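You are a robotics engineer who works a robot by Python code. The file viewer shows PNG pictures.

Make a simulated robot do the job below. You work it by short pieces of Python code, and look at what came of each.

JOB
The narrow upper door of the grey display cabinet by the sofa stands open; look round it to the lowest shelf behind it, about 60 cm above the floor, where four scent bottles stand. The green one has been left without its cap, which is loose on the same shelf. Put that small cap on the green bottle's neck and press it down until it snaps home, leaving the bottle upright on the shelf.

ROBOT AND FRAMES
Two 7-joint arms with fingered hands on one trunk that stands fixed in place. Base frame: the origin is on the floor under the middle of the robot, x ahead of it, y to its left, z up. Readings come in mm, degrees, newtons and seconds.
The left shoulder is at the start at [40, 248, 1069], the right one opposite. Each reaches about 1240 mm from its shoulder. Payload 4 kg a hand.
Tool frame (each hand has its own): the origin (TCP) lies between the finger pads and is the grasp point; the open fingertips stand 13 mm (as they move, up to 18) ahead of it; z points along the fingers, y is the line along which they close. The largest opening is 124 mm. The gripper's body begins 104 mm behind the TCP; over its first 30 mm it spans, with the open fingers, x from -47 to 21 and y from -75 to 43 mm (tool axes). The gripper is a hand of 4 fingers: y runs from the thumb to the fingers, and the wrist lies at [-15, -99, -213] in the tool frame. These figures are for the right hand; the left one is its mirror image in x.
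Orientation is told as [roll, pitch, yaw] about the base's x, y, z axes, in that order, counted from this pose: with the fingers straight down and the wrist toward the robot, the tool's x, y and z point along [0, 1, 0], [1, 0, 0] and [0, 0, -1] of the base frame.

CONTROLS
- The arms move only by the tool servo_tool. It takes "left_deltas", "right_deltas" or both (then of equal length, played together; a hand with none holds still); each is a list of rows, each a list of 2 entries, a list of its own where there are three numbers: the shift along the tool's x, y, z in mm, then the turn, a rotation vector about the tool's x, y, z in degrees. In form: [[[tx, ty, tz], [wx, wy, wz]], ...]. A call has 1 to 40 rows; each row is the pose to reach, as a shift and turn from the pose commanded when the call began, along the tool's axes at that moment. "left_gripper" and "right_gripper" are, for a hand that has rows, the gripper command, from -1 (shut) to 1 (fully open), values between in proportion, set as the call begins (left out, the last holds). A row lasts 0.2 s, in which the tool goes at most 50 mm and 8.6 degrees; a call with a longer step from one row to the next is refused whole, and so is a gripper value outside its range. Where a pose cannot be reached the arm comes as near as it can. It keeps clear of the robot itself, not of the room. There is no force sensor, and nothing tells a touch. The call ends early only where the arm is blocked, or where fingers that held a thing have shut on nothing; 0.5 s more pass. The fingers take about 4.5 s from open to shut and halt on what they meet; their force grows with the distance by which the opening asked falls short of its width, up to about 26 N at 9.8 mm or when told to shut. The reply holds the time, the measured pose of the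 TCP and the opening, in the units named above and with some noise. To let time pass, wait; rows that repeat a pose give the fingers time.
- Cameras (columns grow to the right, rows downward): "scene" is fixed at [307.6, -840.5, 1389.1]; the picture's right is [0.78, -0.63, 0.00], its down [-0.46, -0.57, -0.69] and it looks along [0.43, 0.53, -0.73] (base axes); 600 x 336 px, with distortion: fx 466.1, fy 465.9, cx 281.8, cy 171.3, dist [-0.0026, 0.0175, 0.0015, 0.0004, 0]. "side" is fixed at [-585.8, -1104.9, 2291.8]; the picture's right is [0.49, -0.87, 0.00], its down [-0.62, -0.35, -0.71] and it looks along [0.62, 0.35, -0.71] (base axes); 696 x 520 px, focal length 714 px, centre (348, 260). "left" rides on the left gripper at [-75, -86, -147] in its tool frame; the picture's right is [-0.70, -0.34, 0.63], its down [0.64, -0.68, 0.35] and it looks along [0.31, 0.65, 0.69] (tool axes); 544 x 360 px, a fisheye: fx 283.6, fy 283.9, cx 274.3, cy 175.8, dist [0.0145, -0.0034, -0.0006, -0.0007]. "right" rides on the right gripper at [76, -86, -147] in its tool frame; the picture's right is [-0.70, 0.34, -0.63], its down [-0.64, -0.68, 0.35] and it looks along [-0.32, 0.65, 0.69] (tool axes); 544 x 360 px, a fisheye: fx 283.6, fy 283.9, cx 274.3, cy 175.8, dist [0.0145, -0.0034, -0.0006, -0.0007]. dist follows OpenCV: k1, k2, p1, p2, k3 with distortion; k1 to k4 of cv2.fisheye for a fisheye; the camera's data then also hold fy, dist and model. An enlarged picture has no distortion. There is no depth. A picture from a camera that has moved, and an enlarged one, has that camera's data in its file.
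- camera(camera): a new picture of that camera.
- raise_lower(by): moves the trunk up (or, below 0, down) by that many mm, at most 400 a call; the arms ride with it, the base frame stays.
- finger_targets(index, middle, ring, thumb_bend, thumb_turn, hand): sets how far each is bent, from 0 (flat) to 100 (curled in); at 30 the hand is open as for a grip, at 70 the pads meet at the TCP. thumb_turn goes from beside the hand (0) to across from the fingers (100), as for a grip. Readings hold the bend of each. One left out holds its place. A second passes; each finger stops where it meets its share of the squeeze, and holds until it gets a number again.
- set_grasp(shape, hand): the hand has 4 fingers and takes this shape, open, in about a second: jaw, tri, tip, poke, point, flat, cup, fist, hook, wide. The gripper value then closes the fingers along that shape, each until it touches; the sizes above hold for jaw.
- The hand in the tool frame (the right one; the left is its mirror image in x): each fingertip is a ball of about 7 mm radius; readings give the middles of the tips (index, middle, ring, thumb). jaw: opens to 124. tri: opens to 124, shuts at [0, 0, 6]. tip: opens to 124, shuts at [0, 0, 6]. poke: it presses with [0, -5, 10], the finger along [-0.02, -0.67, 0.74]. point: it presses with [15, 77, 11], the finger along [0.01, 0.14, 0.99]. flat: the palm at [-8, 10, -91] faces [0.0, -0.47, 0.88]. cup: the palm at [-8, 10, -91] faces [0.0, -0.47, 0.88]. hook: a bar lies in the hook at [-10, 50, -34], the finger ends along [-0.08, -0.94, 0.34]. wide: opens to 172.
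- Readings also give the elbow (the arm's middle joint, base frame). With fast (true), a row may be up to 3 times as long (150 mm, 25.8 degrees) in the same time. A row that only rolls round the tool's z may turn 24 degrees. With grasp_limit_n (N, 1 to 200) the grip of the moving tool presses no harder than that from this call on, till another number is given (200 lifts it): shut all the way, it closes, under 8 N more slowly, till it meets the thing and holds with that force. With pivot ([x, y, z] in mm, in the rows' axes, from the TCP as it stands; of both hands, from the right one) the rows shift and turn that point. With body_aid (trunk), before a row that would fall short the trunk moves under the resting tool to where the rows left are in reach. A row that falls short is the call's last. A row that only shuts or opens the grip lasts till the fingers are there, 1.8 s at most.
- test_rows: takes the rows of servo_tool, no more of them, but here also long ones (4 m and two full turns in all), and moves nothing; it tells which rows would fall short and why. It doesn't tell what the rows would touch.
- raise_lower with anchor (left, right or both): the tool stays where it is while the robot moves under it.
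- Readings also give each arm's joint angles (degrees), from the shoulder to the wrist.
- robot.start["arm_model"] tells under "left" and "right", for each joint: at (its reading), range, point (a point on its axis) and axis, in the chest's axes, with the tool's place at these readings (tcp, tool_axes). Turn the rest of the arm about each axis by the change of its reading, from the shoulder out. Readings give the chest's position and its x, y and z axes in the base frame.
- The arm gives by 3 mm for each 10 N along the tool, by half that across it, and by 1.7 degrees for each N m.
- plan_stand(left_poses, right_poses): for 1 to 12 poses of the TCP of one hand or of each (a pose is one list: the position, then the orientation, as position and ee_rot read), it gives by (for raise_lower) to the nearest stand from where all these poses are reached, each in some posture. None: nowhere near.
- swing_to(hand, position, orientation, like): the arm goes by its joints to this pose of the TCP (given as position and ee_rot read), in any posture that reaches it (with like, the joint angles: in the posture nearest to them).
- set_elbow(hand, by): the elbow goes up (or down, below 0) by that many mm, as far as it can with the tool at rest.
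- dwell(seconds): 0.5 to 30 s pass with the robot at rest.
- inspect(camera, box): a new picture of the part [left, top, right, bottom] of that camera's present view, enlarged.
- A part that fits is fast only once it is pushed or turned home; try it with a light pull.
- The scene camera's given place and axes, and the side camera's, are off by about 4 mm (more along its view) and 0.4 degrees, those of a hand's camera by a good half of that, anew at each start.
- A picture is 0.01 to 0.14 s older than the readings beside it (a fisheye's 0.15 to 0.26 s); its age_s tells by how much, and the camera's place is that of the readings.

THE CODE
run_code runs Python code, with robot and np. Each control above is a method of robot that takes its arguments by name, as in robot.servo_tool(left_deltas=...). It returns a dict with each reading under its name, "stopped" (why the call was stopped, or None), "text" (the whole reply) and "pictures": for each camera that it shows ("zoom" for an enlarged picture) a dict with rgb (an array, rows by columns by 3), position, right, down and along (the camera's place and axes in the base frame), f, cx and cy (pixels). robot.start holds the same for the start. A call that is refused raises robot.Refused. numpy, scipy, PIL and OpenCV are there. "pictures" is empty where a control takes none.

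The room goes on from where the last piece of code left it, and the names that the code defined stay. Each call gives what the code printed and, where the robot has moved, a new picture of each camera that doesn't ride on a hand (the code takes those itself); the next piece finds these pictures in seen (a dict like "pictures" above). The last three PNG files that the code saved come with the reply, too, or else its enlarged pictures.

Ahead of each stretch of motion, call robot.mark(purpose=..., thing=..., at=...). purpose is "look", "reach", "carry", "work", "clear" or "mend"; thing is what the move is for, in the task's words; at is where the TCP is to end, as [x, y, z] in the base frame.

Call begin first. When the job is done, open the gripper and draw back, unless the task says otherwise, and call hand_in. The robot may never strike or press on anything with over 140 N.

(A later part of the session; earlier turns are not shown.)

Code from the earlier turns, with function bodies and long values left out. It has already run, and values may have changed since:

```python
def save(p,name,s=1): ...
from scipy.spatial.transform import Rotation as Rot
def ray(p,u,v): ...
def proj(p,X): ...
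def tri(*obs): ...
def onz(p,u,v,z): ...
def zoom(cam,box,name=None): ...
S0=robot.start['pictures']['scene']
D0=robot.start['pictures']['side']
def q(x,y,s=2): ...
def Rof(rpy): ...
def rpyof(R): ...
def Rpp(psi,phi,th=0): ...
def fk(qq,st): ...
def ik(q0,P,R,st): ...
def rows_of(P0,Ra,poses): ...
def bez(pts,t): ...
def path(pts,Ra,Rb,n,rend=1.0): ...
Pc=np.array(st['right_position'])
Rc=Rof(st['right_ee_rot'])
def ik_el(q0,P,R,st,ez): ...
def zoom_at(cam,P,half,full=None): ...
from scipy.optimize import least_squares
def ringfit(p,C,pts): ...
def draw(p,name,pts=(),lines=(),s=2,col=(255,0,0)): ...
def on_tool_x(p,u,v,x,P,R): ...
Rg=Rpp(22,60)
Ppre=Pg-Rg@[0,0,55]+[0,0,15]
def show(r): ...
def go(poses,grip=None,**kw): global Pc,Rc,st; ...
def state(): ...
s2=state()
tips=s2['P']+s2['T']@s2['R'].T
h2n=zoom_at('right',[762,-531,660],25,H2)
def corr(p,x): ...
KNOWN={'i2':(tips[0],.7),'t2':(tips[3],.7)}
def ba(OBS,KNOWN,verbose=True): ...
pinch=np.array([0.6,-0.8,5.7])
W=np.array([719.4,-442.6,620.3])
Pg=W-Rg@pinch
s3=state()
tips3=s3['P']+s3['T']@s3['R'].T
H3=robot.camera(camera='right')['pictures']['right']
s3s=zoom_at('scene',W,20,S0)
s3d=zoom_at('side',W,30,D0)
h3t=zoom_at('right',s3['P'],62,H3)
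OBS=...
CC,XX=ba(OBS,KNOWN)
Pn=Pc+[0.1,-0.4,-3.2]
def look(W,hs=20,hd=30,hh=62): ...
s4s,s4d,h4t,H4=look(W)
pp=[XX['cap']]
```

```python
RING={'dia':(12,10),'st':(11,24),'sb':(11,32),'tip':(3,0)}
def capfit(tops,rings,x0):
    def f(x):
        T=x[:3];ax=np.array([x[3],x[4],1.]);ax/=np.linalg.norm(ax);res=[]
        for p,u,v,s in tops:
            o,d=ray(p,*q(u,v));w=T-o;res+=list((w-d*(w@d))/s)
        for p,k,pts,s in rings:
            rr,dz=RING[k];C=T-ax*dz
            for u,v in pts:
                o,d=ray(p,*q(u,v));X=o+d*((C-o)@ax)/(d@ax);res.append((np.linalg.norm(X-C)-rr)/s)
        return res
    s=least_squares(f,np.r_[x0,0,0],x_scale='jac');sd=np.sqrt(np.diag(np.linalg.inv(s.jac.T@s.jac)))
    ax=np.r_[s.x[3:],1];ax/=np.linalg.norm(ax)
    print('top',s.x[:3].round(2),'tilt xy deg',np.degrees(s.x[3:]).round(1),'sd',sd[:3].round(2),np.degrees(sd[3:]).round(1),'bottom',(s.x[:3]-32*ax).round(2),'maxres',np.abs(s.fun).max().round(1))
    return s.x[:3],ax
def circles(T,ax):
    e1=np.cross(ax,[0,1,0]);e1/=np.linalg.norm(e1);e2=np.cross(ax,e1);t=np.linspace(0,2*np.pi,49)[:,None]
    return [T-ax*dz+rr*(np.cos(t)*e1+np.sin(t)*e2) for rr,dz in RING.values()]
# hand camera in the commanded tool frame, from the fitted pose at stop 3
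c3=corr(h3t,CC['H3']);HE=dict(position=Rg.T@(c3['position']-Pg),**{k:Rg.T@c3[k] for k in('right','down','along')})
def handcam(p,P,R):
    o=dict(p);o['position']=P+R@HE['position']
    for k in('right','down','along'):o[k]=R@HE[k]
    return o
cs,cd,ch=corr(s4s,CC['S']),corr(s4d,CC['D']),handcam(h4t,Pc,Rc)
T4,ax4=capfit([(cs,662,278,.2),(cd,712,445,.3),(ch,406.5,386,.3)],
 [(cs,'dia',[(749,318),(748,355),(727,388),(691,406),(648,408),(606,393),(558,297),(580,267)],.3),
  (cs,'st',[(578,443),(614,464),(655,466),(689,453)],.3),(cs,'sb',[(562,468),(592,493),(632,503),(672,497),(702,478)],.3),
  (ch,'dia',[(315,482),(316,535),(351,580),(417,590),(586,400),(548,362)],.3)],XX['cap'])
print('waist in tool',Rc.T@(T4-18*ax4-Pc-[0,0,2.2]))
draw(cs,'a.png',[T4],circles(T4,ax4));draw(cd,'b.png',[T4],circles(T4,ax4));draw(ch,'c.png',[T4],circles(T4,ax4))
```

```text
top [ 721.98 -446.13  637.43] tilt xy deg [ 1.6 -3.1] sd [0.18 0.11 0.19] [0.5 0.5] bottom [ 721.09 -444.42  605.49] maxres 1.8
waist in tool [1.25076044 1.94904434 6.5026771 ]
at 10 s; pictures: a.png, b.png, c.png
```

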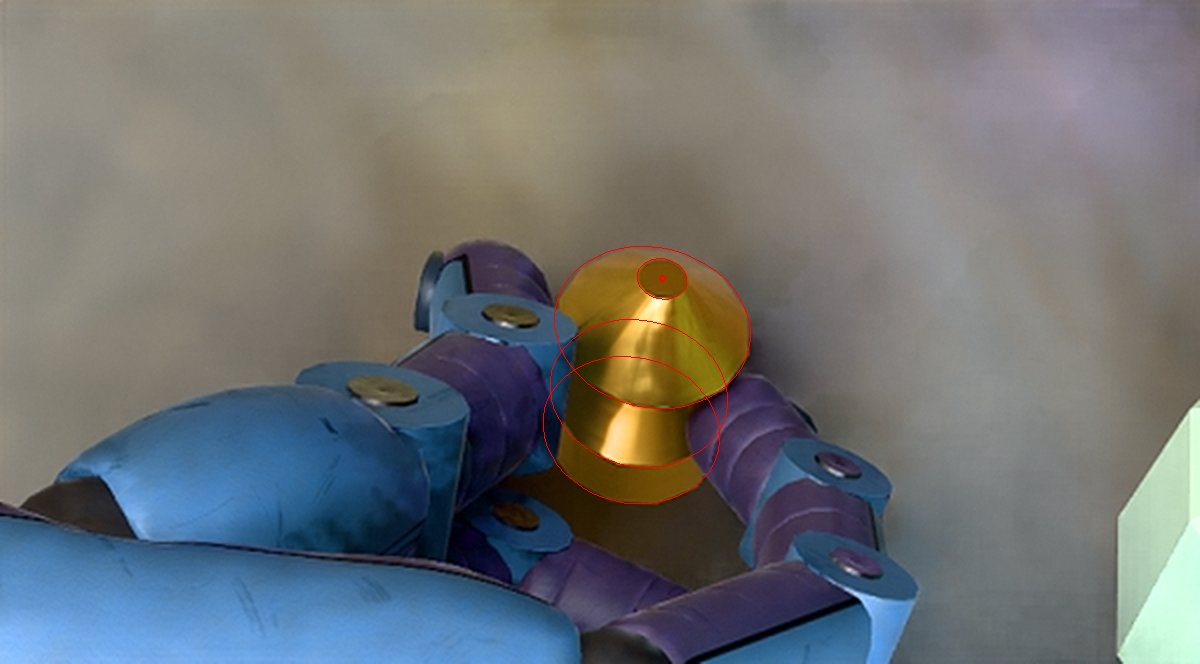

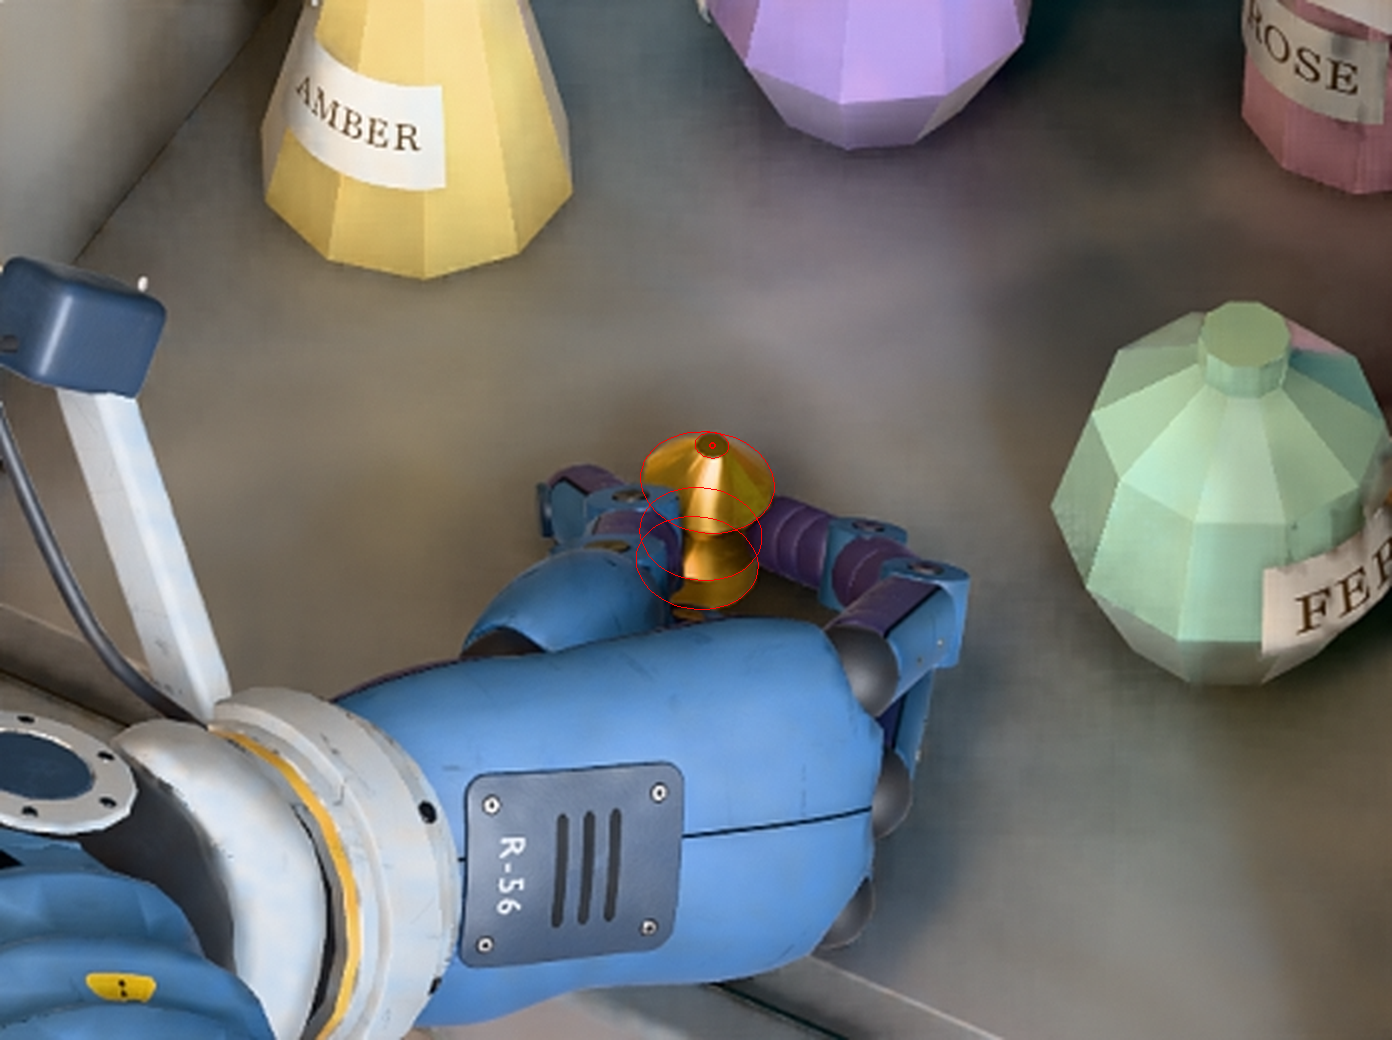

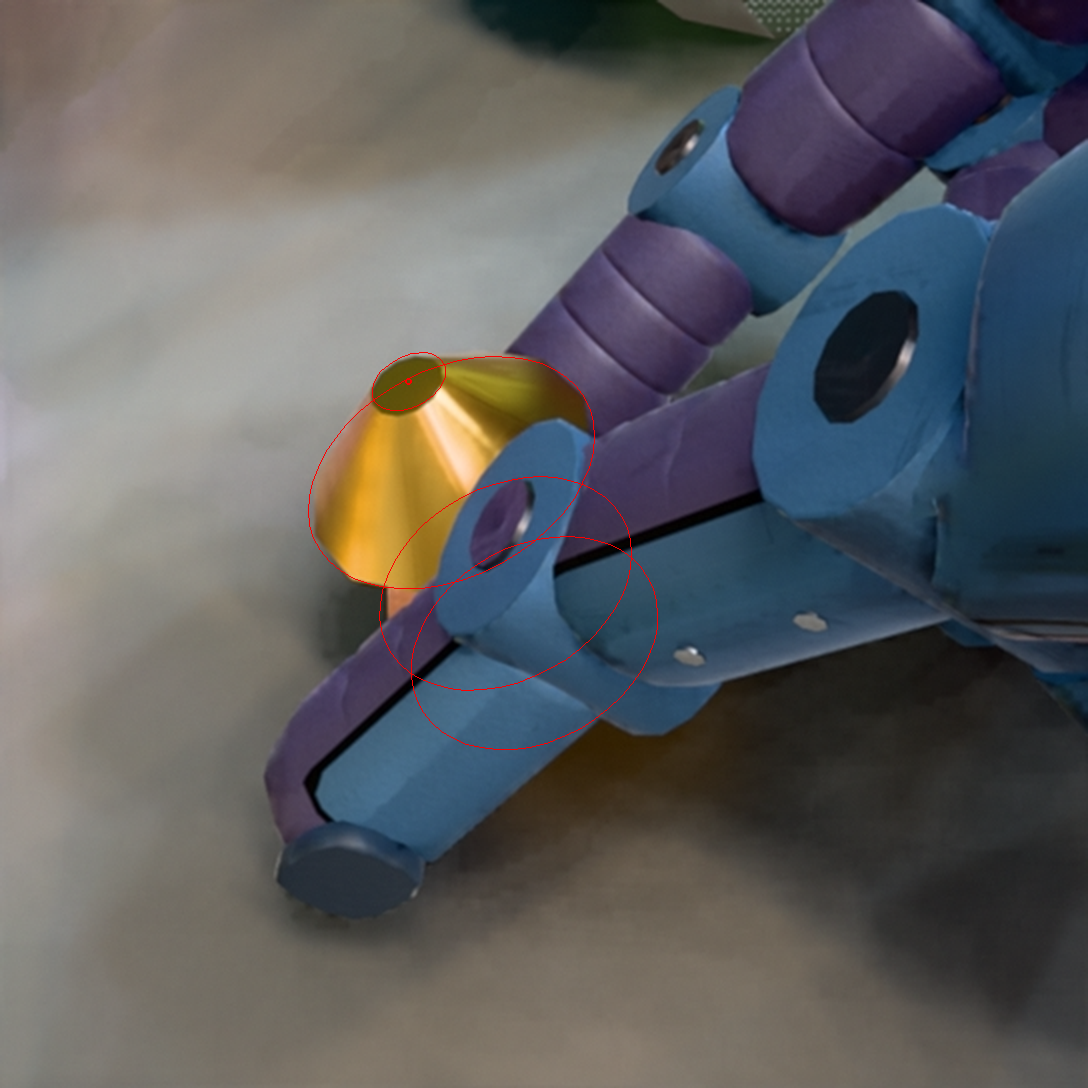

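```python
N=XX['neck'].copy()
def level(ax):
    v=np.cross(ax,[0,0,1.]);return Rot.from_rotvec(v/np.linalg.norm(v)*np.arcsin(np.linalg.norm(v))).as_matrix()
Bt=Rc.T@(T4-32*ax4-Pc)
Rp=Rot.from_euler('z',-7,degrees=True).as_matrix()@level(ax4)@Rc
Ph=N+[0,0,8]-Rp@Bt
print(Ph,'cam',Ph+Rp@[76,-86,-147]+[0,0,2],'knuckles',Ph+Rp@[-30,47,-85],Ph+Rp@[0,55,-40])
ps=path([Pc,Pc+[0,0,70],Ph+[-25,50,14],Ph],Rc,Rp,13)
t=robot.test_rows(right_deltas=rows_of(Pc,Rc,ps))['text'];print(t)
for P,R in ps: print((P+R@Bt).round(),end=' ')
if t.startswith('every'):
    robot.mark(purpose='carry',thing="the small cap, to the green bottle's neck",at=(Ph-[0,0,8]).round().tolist())
    r=go(ps)
    s5s,s5d,h5t,H5=look(N+[0,0,15])
    T=Pc+Rc@Bt+[0,0,32];up=np.array([0,0,1.])
    cs,cd,ch=corr(s5s,CC['S']),corr(s5d,CC['D']),handcam(h5t,Pc,Rc)
    draw(cs,'a.png',[T,N]);draw(cd,'b.png',[T,N]);draw(ch,'c.png',[T,N])
```

```text
[ 753.51603787 -530.20342675  698.53886216] cam [ 642.12157213 -462.52739076  833.92636965] knuckles [ 679.71553254 -597.53630004  717.34762574] [ 733.83662047 -591.07573099  721.61012366]
every row is in reach
right fingertips at the last pose, as now bent (base frame): [[762.0, -544.0, 701.0], [698.0, -536.0, 722.0], [683.0, -538.0, 713.0], [755.0, -510.0, 698.0]]
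[ 721. -444.  609.] [ 721. -445.  618.] [ 722. -446.  631.] [ 723. -450.  646.] [ 726. -456.  660.] [ 729. -464.  672.] [ 734. -474.  681.] [ 739. -486.  686.] [ 745. -499.  688.] [ 751. -511.  688.] [ 755. -521.  687.] [ 759. -528.  685.] [ 760. -530.  685.] {'stopped': None, 'clock': 12.7, 'right_position': [752.5, -529.1, 701.0], 'right_ee_rot': [60.6, -3.5, -74.9], 'right_grip_width': 13.6, 'right_shape': 'tip', 'right_bend': [68.0, 96.0, 100.0, 64.0, 100.0], 'right_fingertips': [[0.0, 10.5, 4.2], [-9.6, -4.8, -63.1], [-24.5, -6.3, -79.4], [0.4, -16.1, 7.2]], 'right_joint angles': [31.7, 70.8, -45.4, 113.3, -7.3, -61.7, 160.1], 'right_elbow': [139.8, -732.1, 901.7], "right joints allow a turn about the tool's z of": [120.0, -170.0]}
cmd [ 753.5 -530.2  698.5] [ 60.3  -3.4 -75. ] rot err [ 0.02 -0.28  0.13]
at 13 s; pictures: scene, side, a.png, b.png, c.png
```

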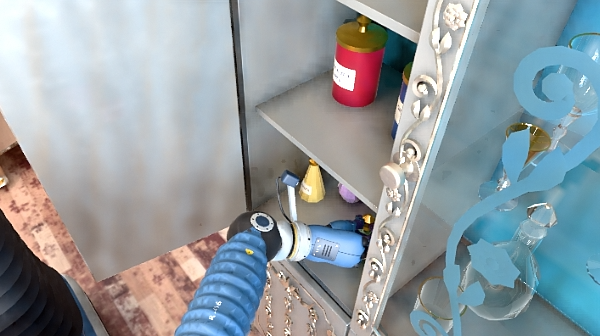

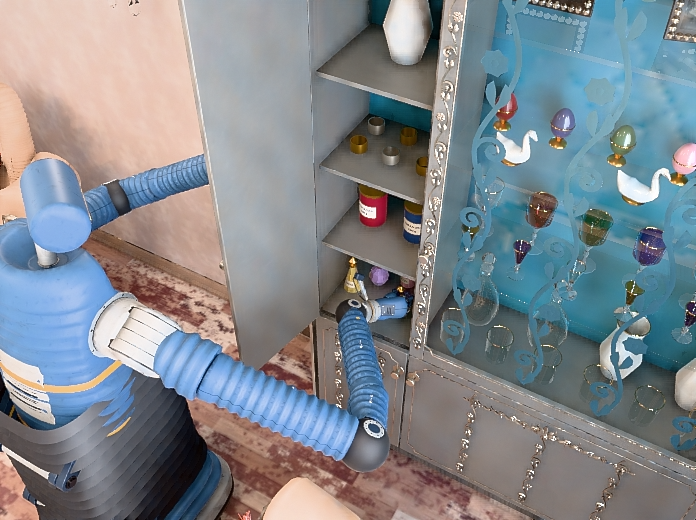

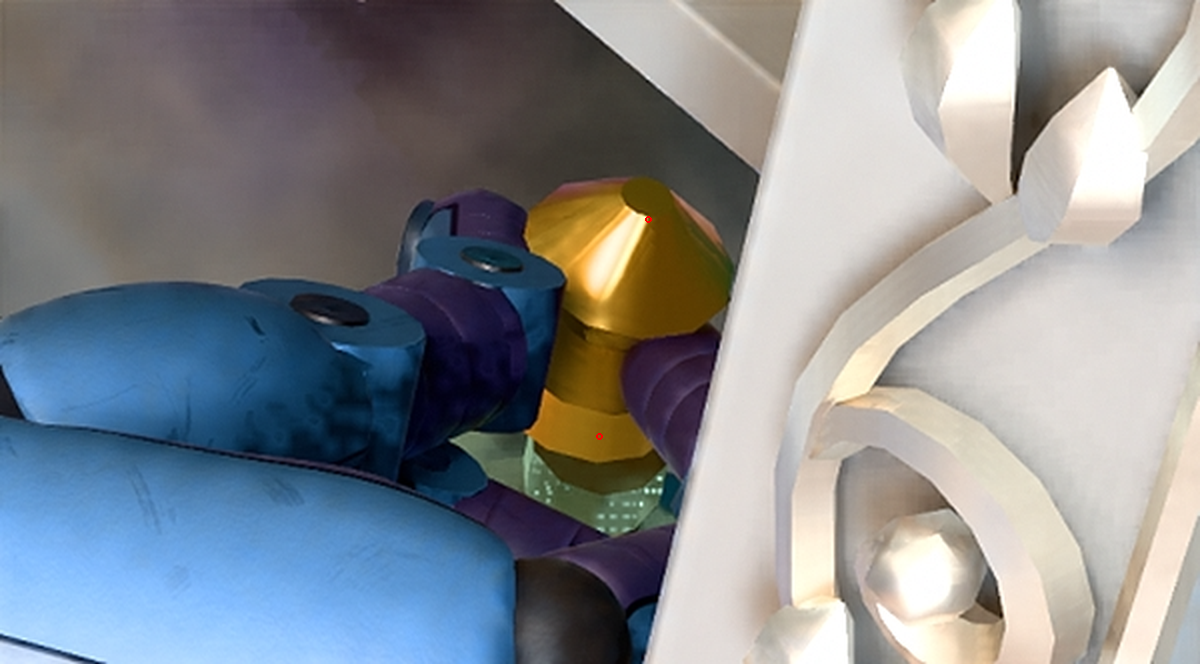

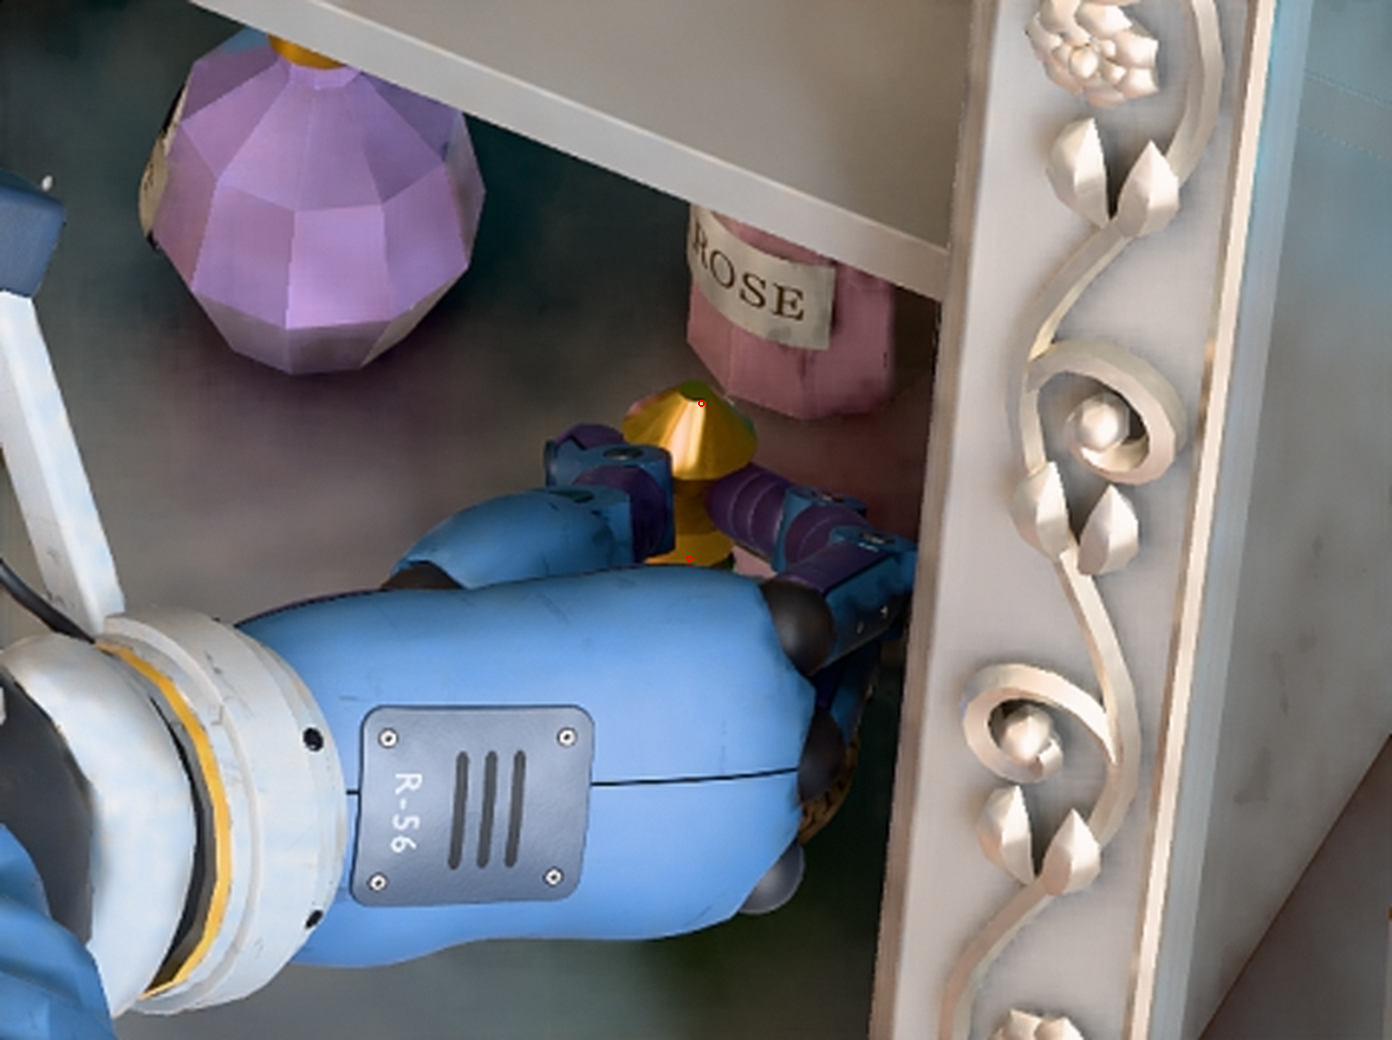

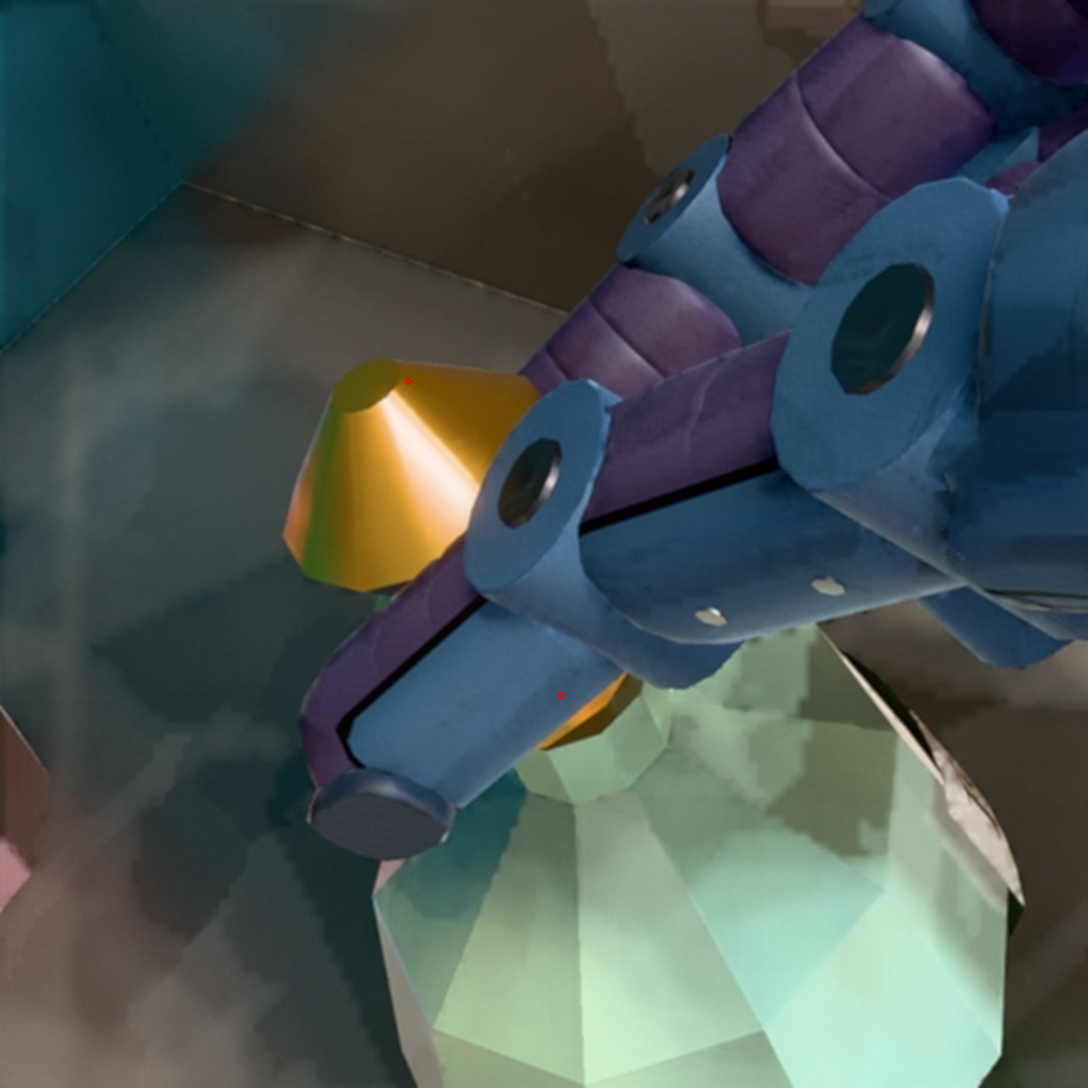

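```python
def crop(p,box,name,k=4,gam=.7,lines=(),pts=()):
    # box in 2x coordinates; output is k times the 2x picture
    a=(np.asarray(p['rgb'])/255.)**gam*255;o=dict(p);o['rgb']=a
    im=draw(o,None,pts,lines,s=2*k).crop([b*k for b in box]);im.save(name)
crop(cs,[490,160,760,550],'a.png',3);crop(cd,[590,360,810,600],'b.png',4);crop(ch,[250,330,720,830],'c.png',2)
```

```text
at 13 s; pictures: a.png, b.png, c.png
```

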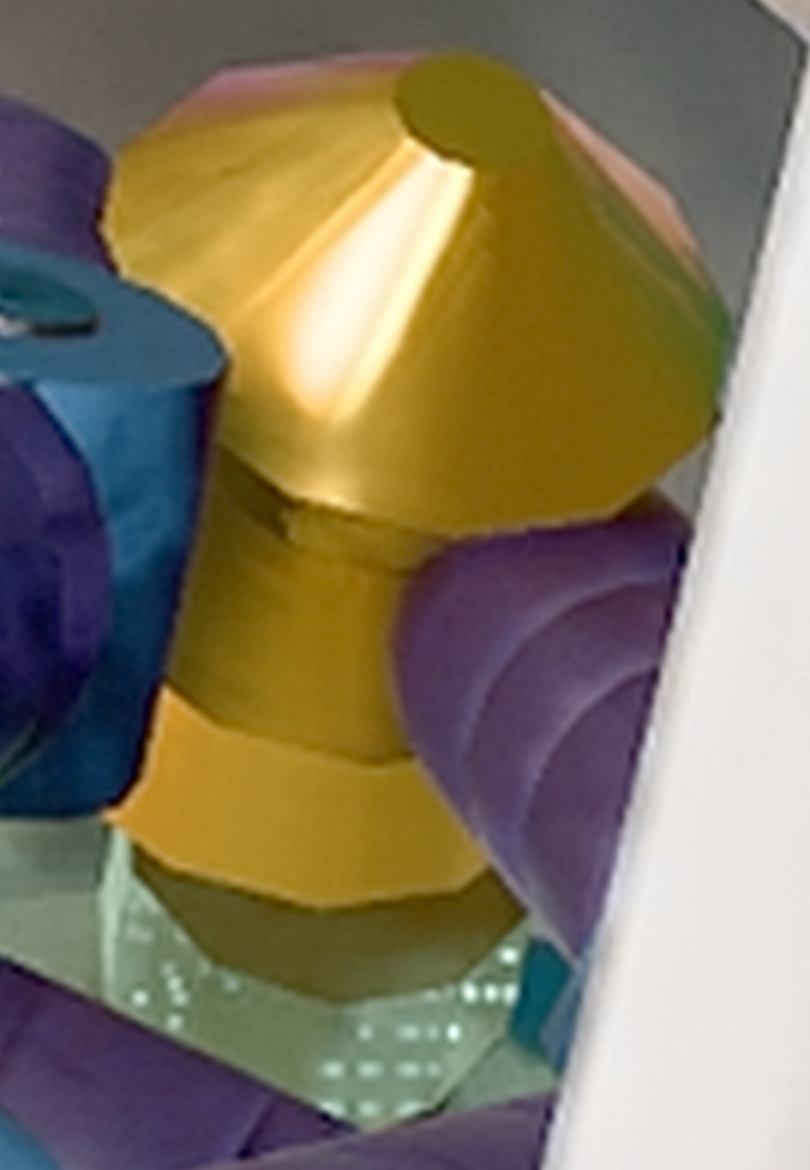

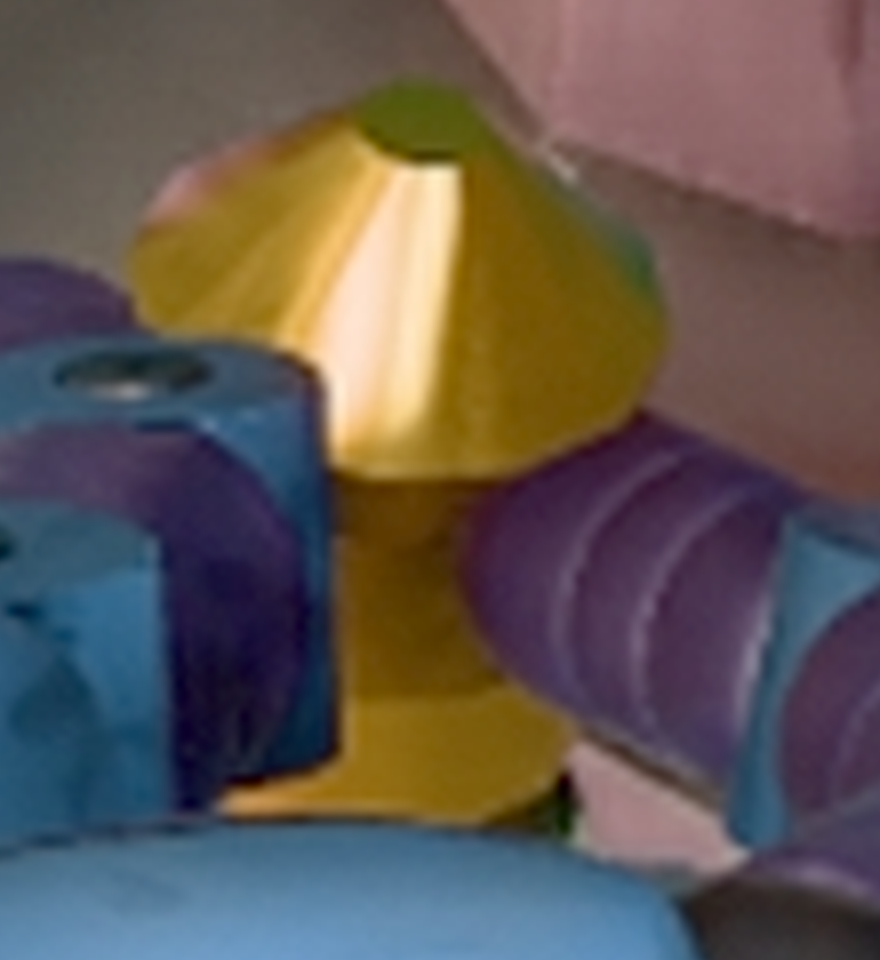

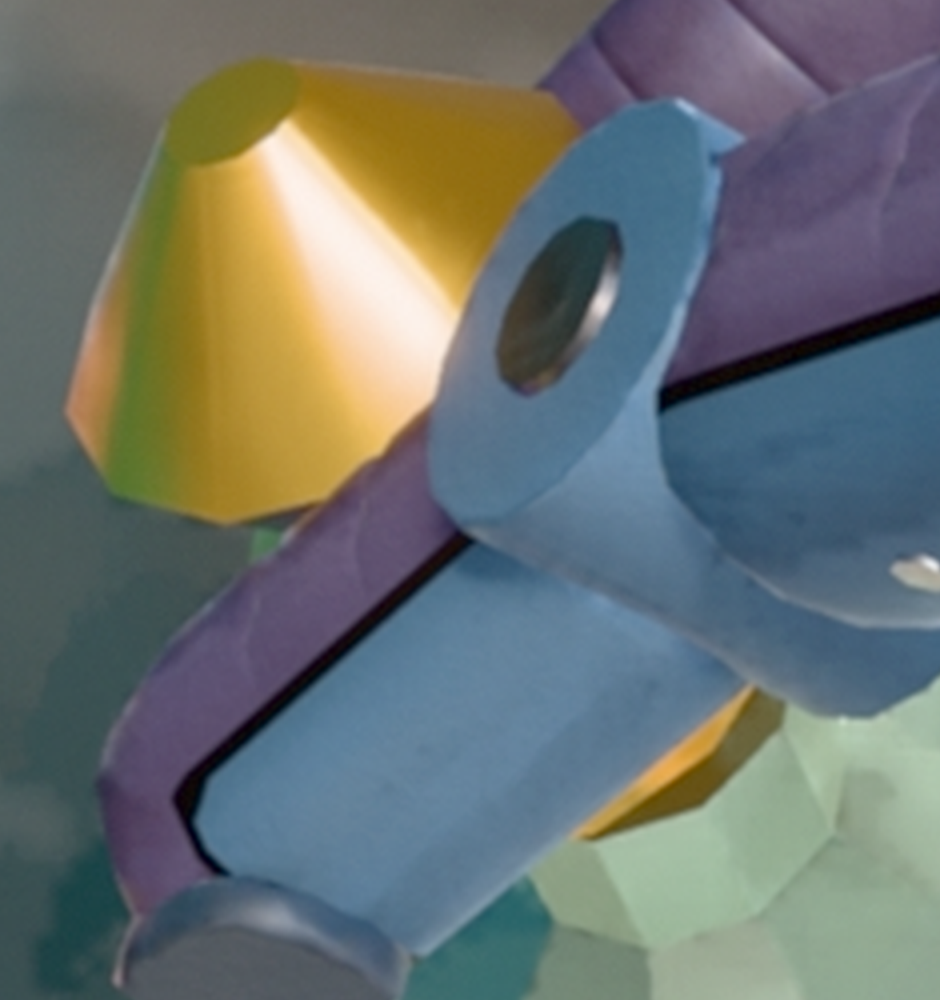

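```python
def un(pts,box,k): return [(box[0]+(u+.5)/k-.5,box[1]+(v+.5)/k-.5) for u,v in pts]
# bottle model from stop 2
hc=corr(h2n,CC['H2'])
sh2=[(229,687),(278,807),(458,849),(696,785),(890,645),(945,488),(875,386)]
(rs,zs_),e=ringfit(hc,N,sh2);print(rs,zs_,e)
V=np.array([onz(hc,*q(*p),N[2]+zs_) for p in sh2]);ang=np.degrees(np.arctan2(*(V-N)[:,1::-1].T));print(ang.round(1),(ang%36).round(1))
a0=np.mean(ang%36)
def bverts(r_,dz,N_=None):
    t=np.radians(a0+36*np.arange(10));return (N if N_ is None else N_)+np.stack([r_*np.cos(t),r_*np.sin(t),dz+0*t],1)
BR={'nt':(8,0),'nb':(8,-8),'sh':(rs,zs_)}
def register(p,obs):
    X=[];U=[]
    for k,pts in obs.items():
        B=bverts(*BR[k]);uv=proj(p,B)
        for pt in pts:
            w=np.array(q(*pt));i=np.argmin(np.linalg.norm(uv-w,axis=1));X.append(B[i]);U.append(w)
    X=np.array(X);U=np.array(U)
    s=least_squares(lambda x:np.r_[(proj(corr(p,x),X)-U).ravel()/1.0,x/np.r_[1,1,1,.2,.2,.2]],np.zeros(6))
    print('before',(proj(p,X)-U).mean(0).round(1),'corr',s.x.round(2),'maxres px',np.abs(s.fun[:-6]).max().round(1));return corr(p,s.x)
bH=[250,330];bS=[490,160];bD=[590,360]
chr_=register(ch,{'nt':un([(598,838),(706,803),(778,730)],bH,2),'nb':un([(553,922),(650,950),(762,914),(835,832)],bH,2),'sh':[(373,897),(435,1030),(586,1084),(765,1030)]})
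_=register(cs,{'nt':un([(215,962),(338,1002),(463,977)],bS,3)})
T5,ax5=capfit([(cs,*un([(472,110)],bS,3)[0],.15),(cd,*un([(420,120)],bD,4)[0],.3),(chr_,*un([(231,112)],bH,2)[0],.15)],
 [(cs,'dia',un([(217,72),(116,152),(99,235),(288,494),(445,535),(612,515),(716,428),(731,305),(664,185)],bS,3),.3),
  (cs,'st',un([(226,728),(375,763)],bS,3),.2),(cs,'sb',un([(175,868),(318,908),(458,890)],bS,3),.2),
  (cd,'dia',un([(128,255),(668,315),(640,408),(372,480),(520,472)],bD,4),.4),(cd,'sb',un([(460,822),(555,770)],bD,4),.4),
  (chr_,'dia',un([(66,408),(108,492),(226,524),(551,92)],bH,2),.15),(chr_,'sb',un([(712,752),(590,838)],bH,2),.2)],N+[0,0,40])
print('bottom - neck',T5-32*ax5-N)
draw(cs,'a.png',[T5],circles(T5,ax5));draw(cd,'b.png',[T5],circles(T5,ax5));draw(chr_,'c.png',[T5],circles(T5,ax5))
R6=level(ax5)@Rc;Bt=Rc.T@(T5-32*ax5-Pc);P6=N+[0,0,2.5]-R6@Bt
print(P6,rpyof(R6),'cam',P6+R6@[76,-86,-147],'knuckles',P6+R6@[-30,47,-85],P6+R6@[0,55,-40],'ring',P6+R6@[-33,5,-45])
print(robot.test_rows(right_deltas=rows_of(Pc,Rc,[(P6,R6),(P6-[0,0,10],R6)]))['text'])
```

```text
25.9 -21.8 0.47
[  45.2   81.3  117.7  153.4 -170.6 -133.1  -98.3] [ 9.2  9.3  9.7  9.4  9.4 10.9  9.7]
before [-1.7 10.6] corr [-2.72  2.98  2.07 -0.13 -0.04  0.01] maxres px 19.8
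before [-0.9 -0.1] corr [-0.02  0.01  0.01  0.01  0.01 -0.  ] maxres px 0.5
top [ 763.22 -527.63  715.74] tilt xy deg [7.3 0.2] sd [0.13 0.07 0.11] [0.4 0.3] bottom [ 759.2  -527.77  683.99] maxres 4.3
bottom - neck [-0.86671875  2.6951602   7.27108381]
[ 752.60081629 -532.95672272  692.92876632] [ 67.38742399  -5.0545319  -75.53376082] cam [ 625.31086678 -465.79927665  811.53798262] knuckles [ 677.03924535 -600.34705075  702.03879844] [ 730.19408427 -593.91800556  713.09458776] ring [ 701.62490148 -552.44906333  680.25971871]
every row is in reach
right fingertips at the last pose, as now bent (base frame): [[759.0, -543.0, 685.0], [691.0, -542.0, 701.0], [670.0, -547.0, 694.0], [755.0, -516.0, 682.0]]
at 13 s; pictures: scene, side, a.png, b.png, c.png
```

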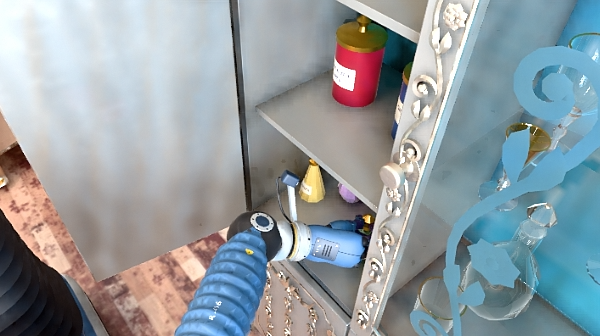

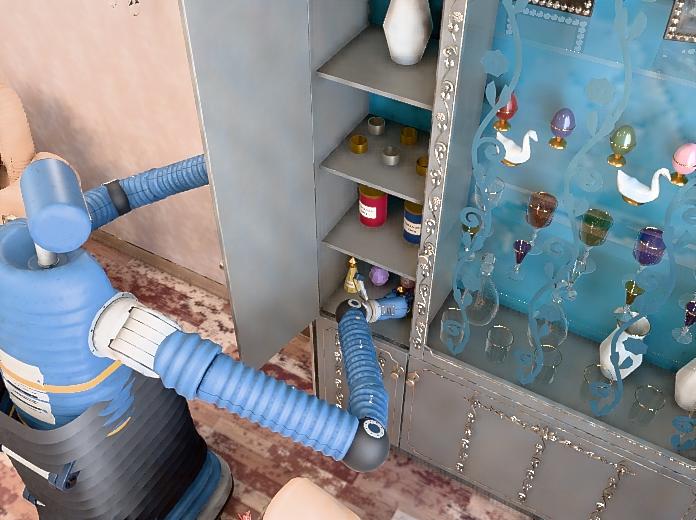

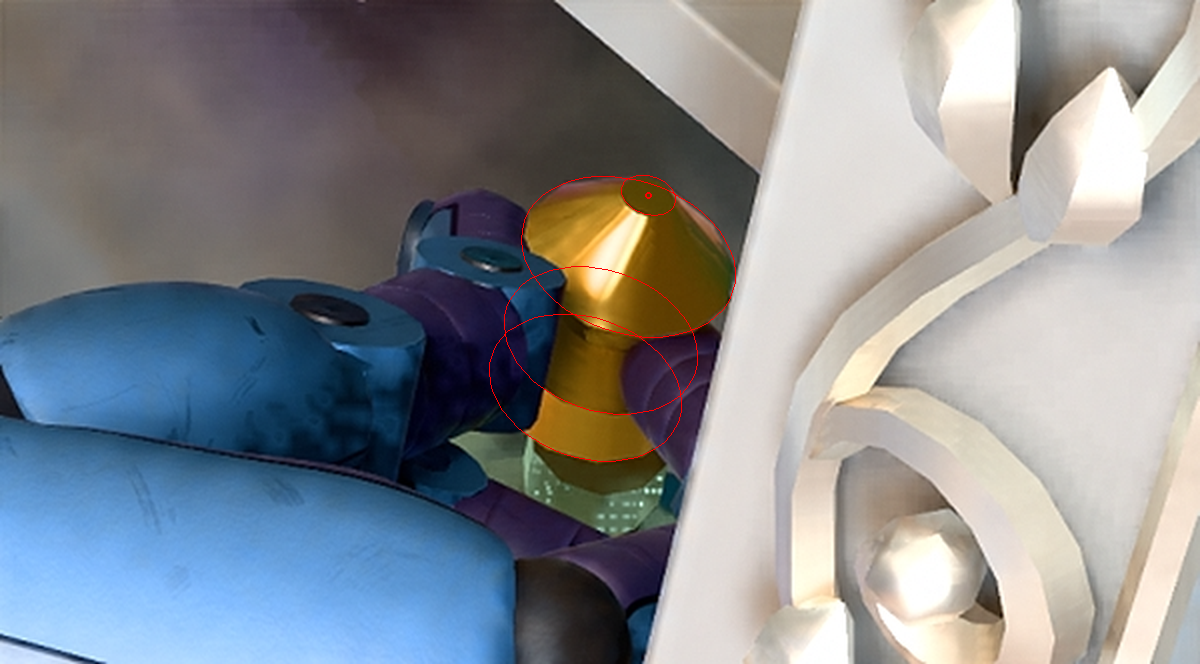

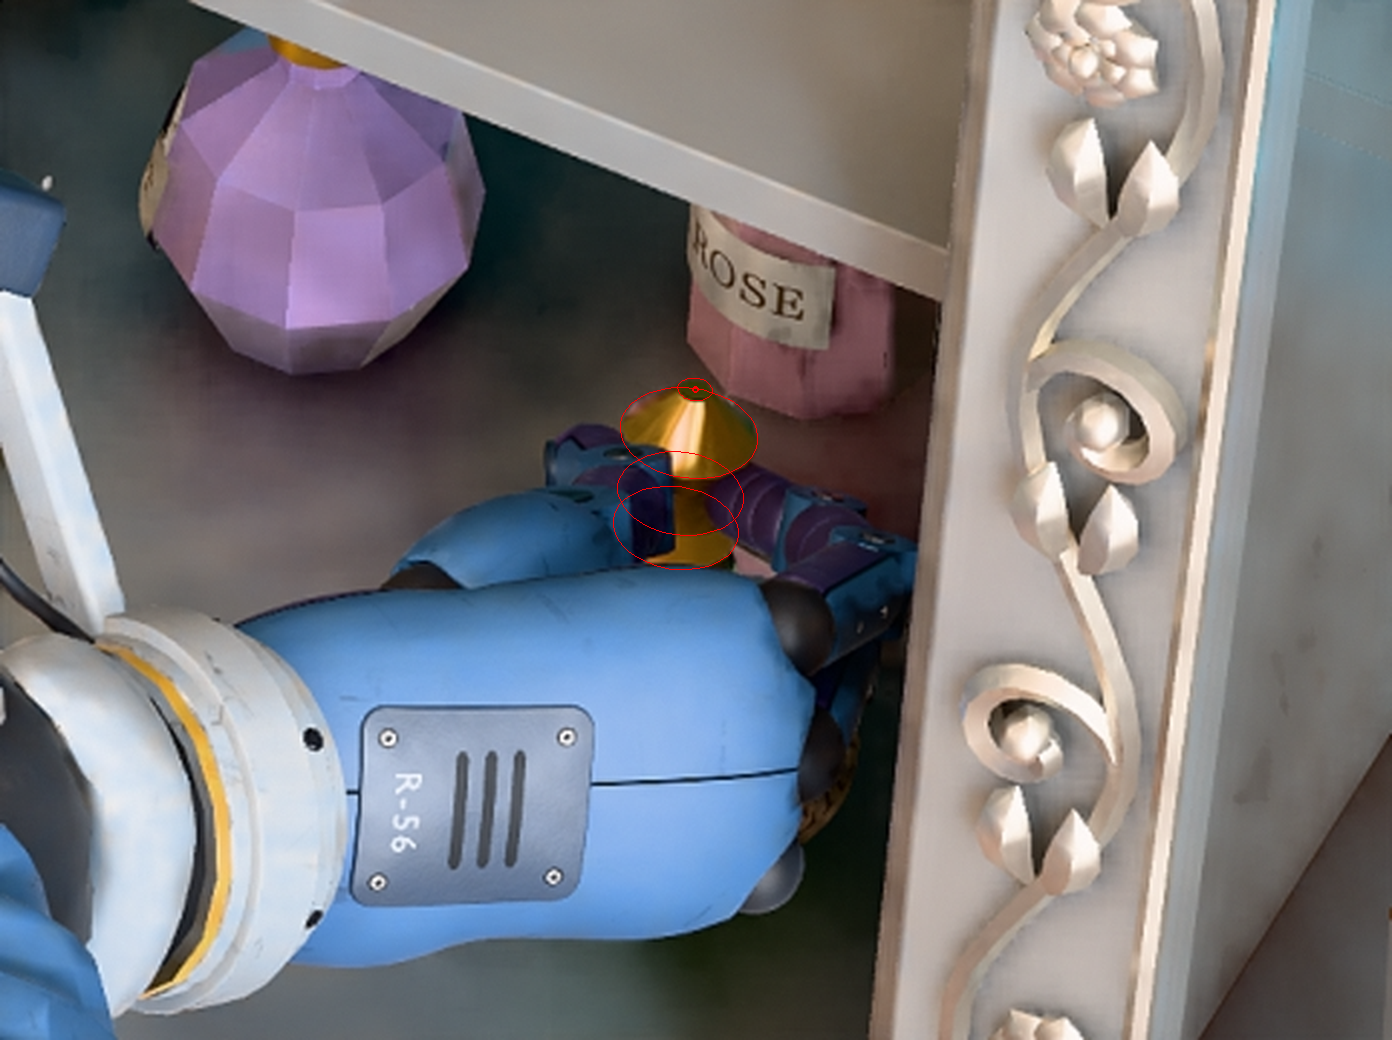

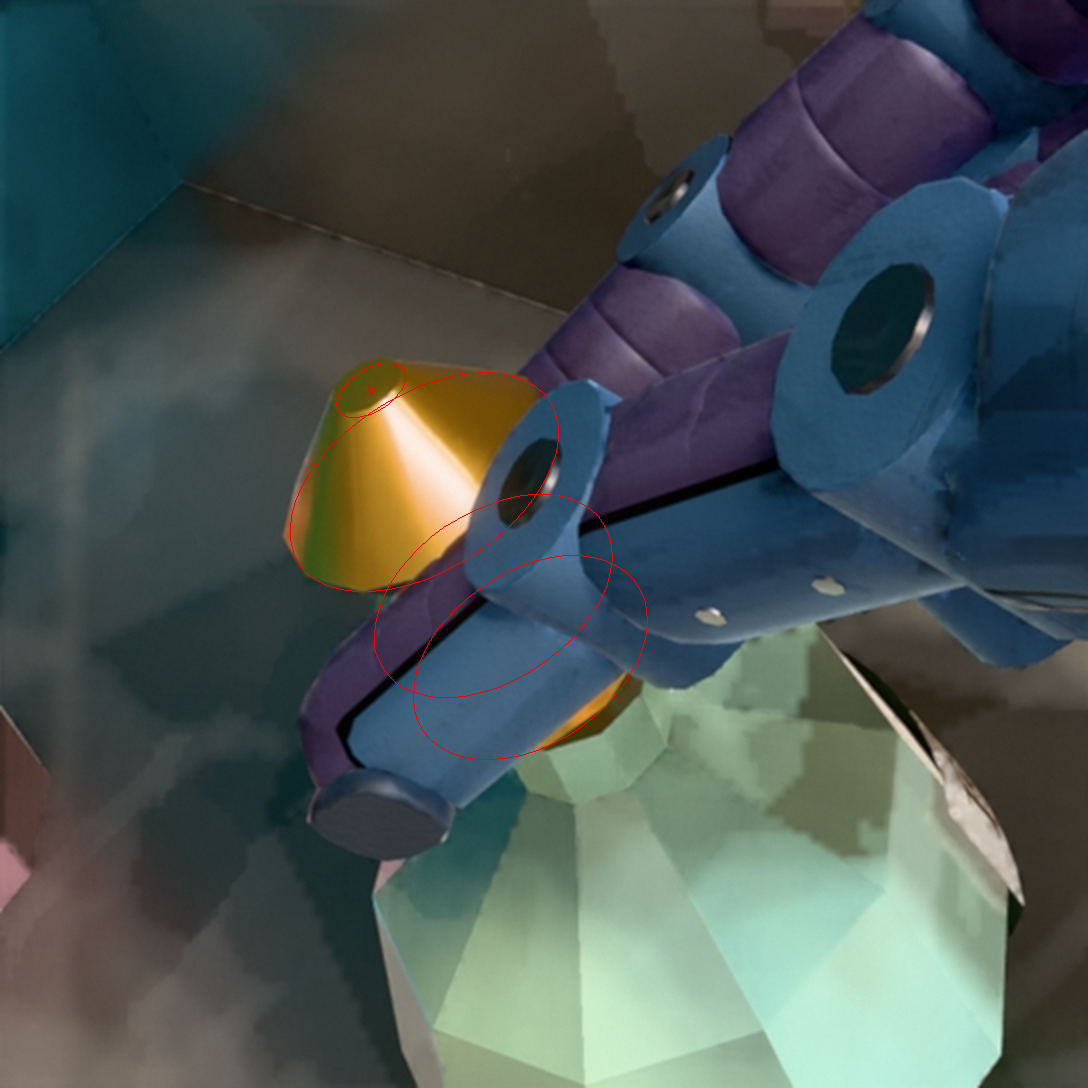

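```python
def register(p,obs):
    x=np.zeros(6)
    for it in range(3):
        X=[];U=[]
        for k,pts in obs.items():
            B=bverts(*BR[k]);uv=proj(corr(p,x),B)
            for pt in pts:
                w=np.array(q(*pt));i=np.argmin(np.linalg.norm(uv-w,axis=1));X.append(B[i]);U.append(w)
        X=np.array(X);U=np.array(U)
        s=least_squares(lambda x:np.r_[(proj(corr(p,x),X)-U).ravel()/1.0,x/np.r_[2,2,2,.3,.3,.3]],x,loss='soft_l1');x=s.x
    print('corr',s.x.round(2),'res px',s.fun[:-6].round(1));return corr(p,s.x)
chr_=register(ch,{'nt':un([(598,838),(706,803),(778,730)],bH,2),'nb':un([(553,922),(650,950),(762,914),(835,832)],bH,2),'sh':[(373,897),(435,1030),(586,1084),(765,1030)]})
T5,ax5=capfit([(cs,*un([(472,110)],bS,3)[0],.15),(cd,*un([(420,120)],bD,4)[0],.3),(chr_,*un([(231,112)],bH,2)[0],.15)],
 [(cs,'dia',un([(217,72),(116,152),(99,235),(288,494),(445,535),(612,515),(716,428),(731,305),(664,185)],bS,3),.3),
  (cs,'st',un([(226,728),(375,763)],bS,3),.2),(cs,'sb',un([(175,868),(318,908),(458,890)],bS,3),.2),
  (cd,'dia',un([(128,255),(668,315),(640,408),(372,480),(520,472)],bD,4),.4),(cd,'sb',un([(460,822),(555,770)],bD,4),.4),
  (chr_,'dia',un([(66,408),(108,492),(226,524),(551,92)],bH,2),.15),(chr_,'sb',un([(712,752),(590,838)],bH,2),.2)],N+[0,0,40])
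print('bottom - neck',T5-32*ax5-N)
draw(chr_,'c.png',np.vstack([bverts(*BR[k]) for k in BR]),circles(T5,ax5))
```

```text
corr [-1.13  1.67 -0.48  0.25 -0.15 -0.21] res px [-0.6  0.7 -0.1  0.8  1.8 -1.5  1.2 -0.1  0.3 -0.2 -0.8  0.4  0.2  0.5
 -0.2 -0.3 -0.8 -0.6 -0.3  0.4  0.1 -0.4]
top [ 763.3  -527.49  715.2 ] tilt xy deg [ 7.2 -0. ] sd [0.13 0.07 0.11] [0.4 0.3] bottom [ 759.32 -527.49  683.45] maxres 1.7
bottom - neck [-0.73781542  2.97530621  6.7288591 ]
at 13 s; pictures: c.png
```

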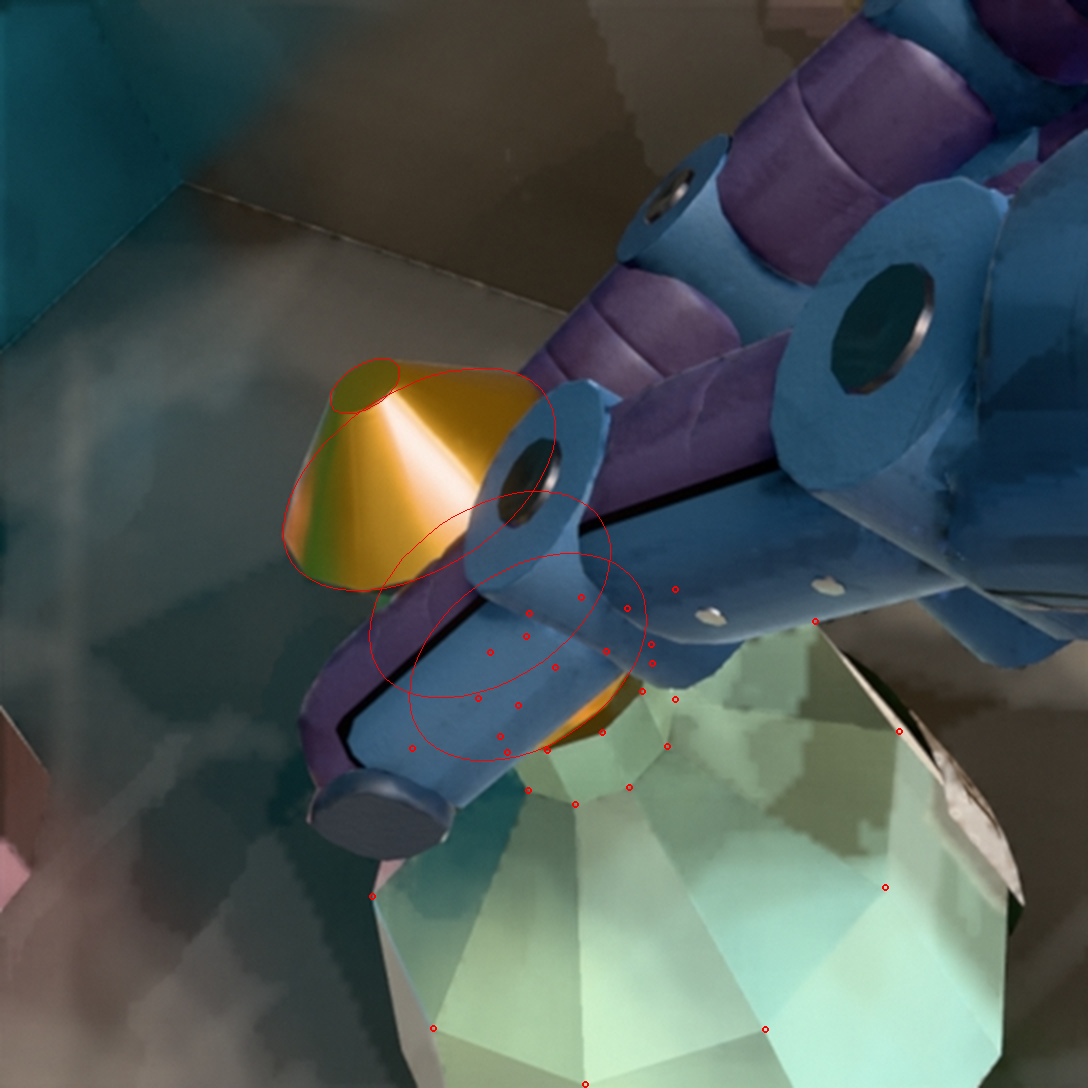

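```python
HE=dict(position=Rc.T@(chr_['position']-Pc),**{k:Rc.T@chr_[k] for k in('right','down','along')})
R6=level(ax5)@Rc;Bt=Rc.T@(T5-32*ax5-Pc);P6=N+[0,0,1.5]-R6@Bt
r=go(path([Pc,P6+[0,0,3],P6],Rc,R6,5))
s6s,s6d,h6t,H6=look(N+[0,0,15])
T=Pc+Rc@Bt+[0,0,32]
cs,cd,ch=corr(s6s,CC['S']),corr(s6d,CC['D']),handcam(h6t,Pc,Rc)
L=circles(T,up)
bS=[490,200];bD=[590,390];bH=[250,330]
crop(cs,bS+[760,590],'a.png',3,lines=L);crop(cd,bD+[810,630],'b.png',4,lines=L);draw(ch,'c.png',np.vstack([bverts(*BR[k]) for k in ('nb','sh')]),L)
```

```text
{'stopped': None, 'clock': 14.1, 'right_position': [752.4, -534.7, 695.9], 'right_ee_rot': [67.5, -5.5, -75.5], 'right_grip_width': 13.5, 'right_shape': 'tip', 'right_bend': [68.0, 96.0, 100.0, 65.0, 100.0], 'right_fingertips': [[0.0, 10.5, 4.2], [-9.6, -4.8, -63.1], [-24.5, -6.3, -79.4], [0.4, -16.1, 7.2]], 'right_joint angles': [24.0, 68.2, -39.1, 111.9, -18.4, -59.6, 166.3], 'right_elbow': [126.6, -721.0, 870.3], "right joints allow a turn about the tool's z of": [130.0, -160.0]}
cmd [ 752.4 -533.2  692.5] [ 67.3  -5.3 -75.5] rot err [-0.17 -0.29  0.06]
at 14 s; pictures: scene, side, a.png, b.png, c.png
```

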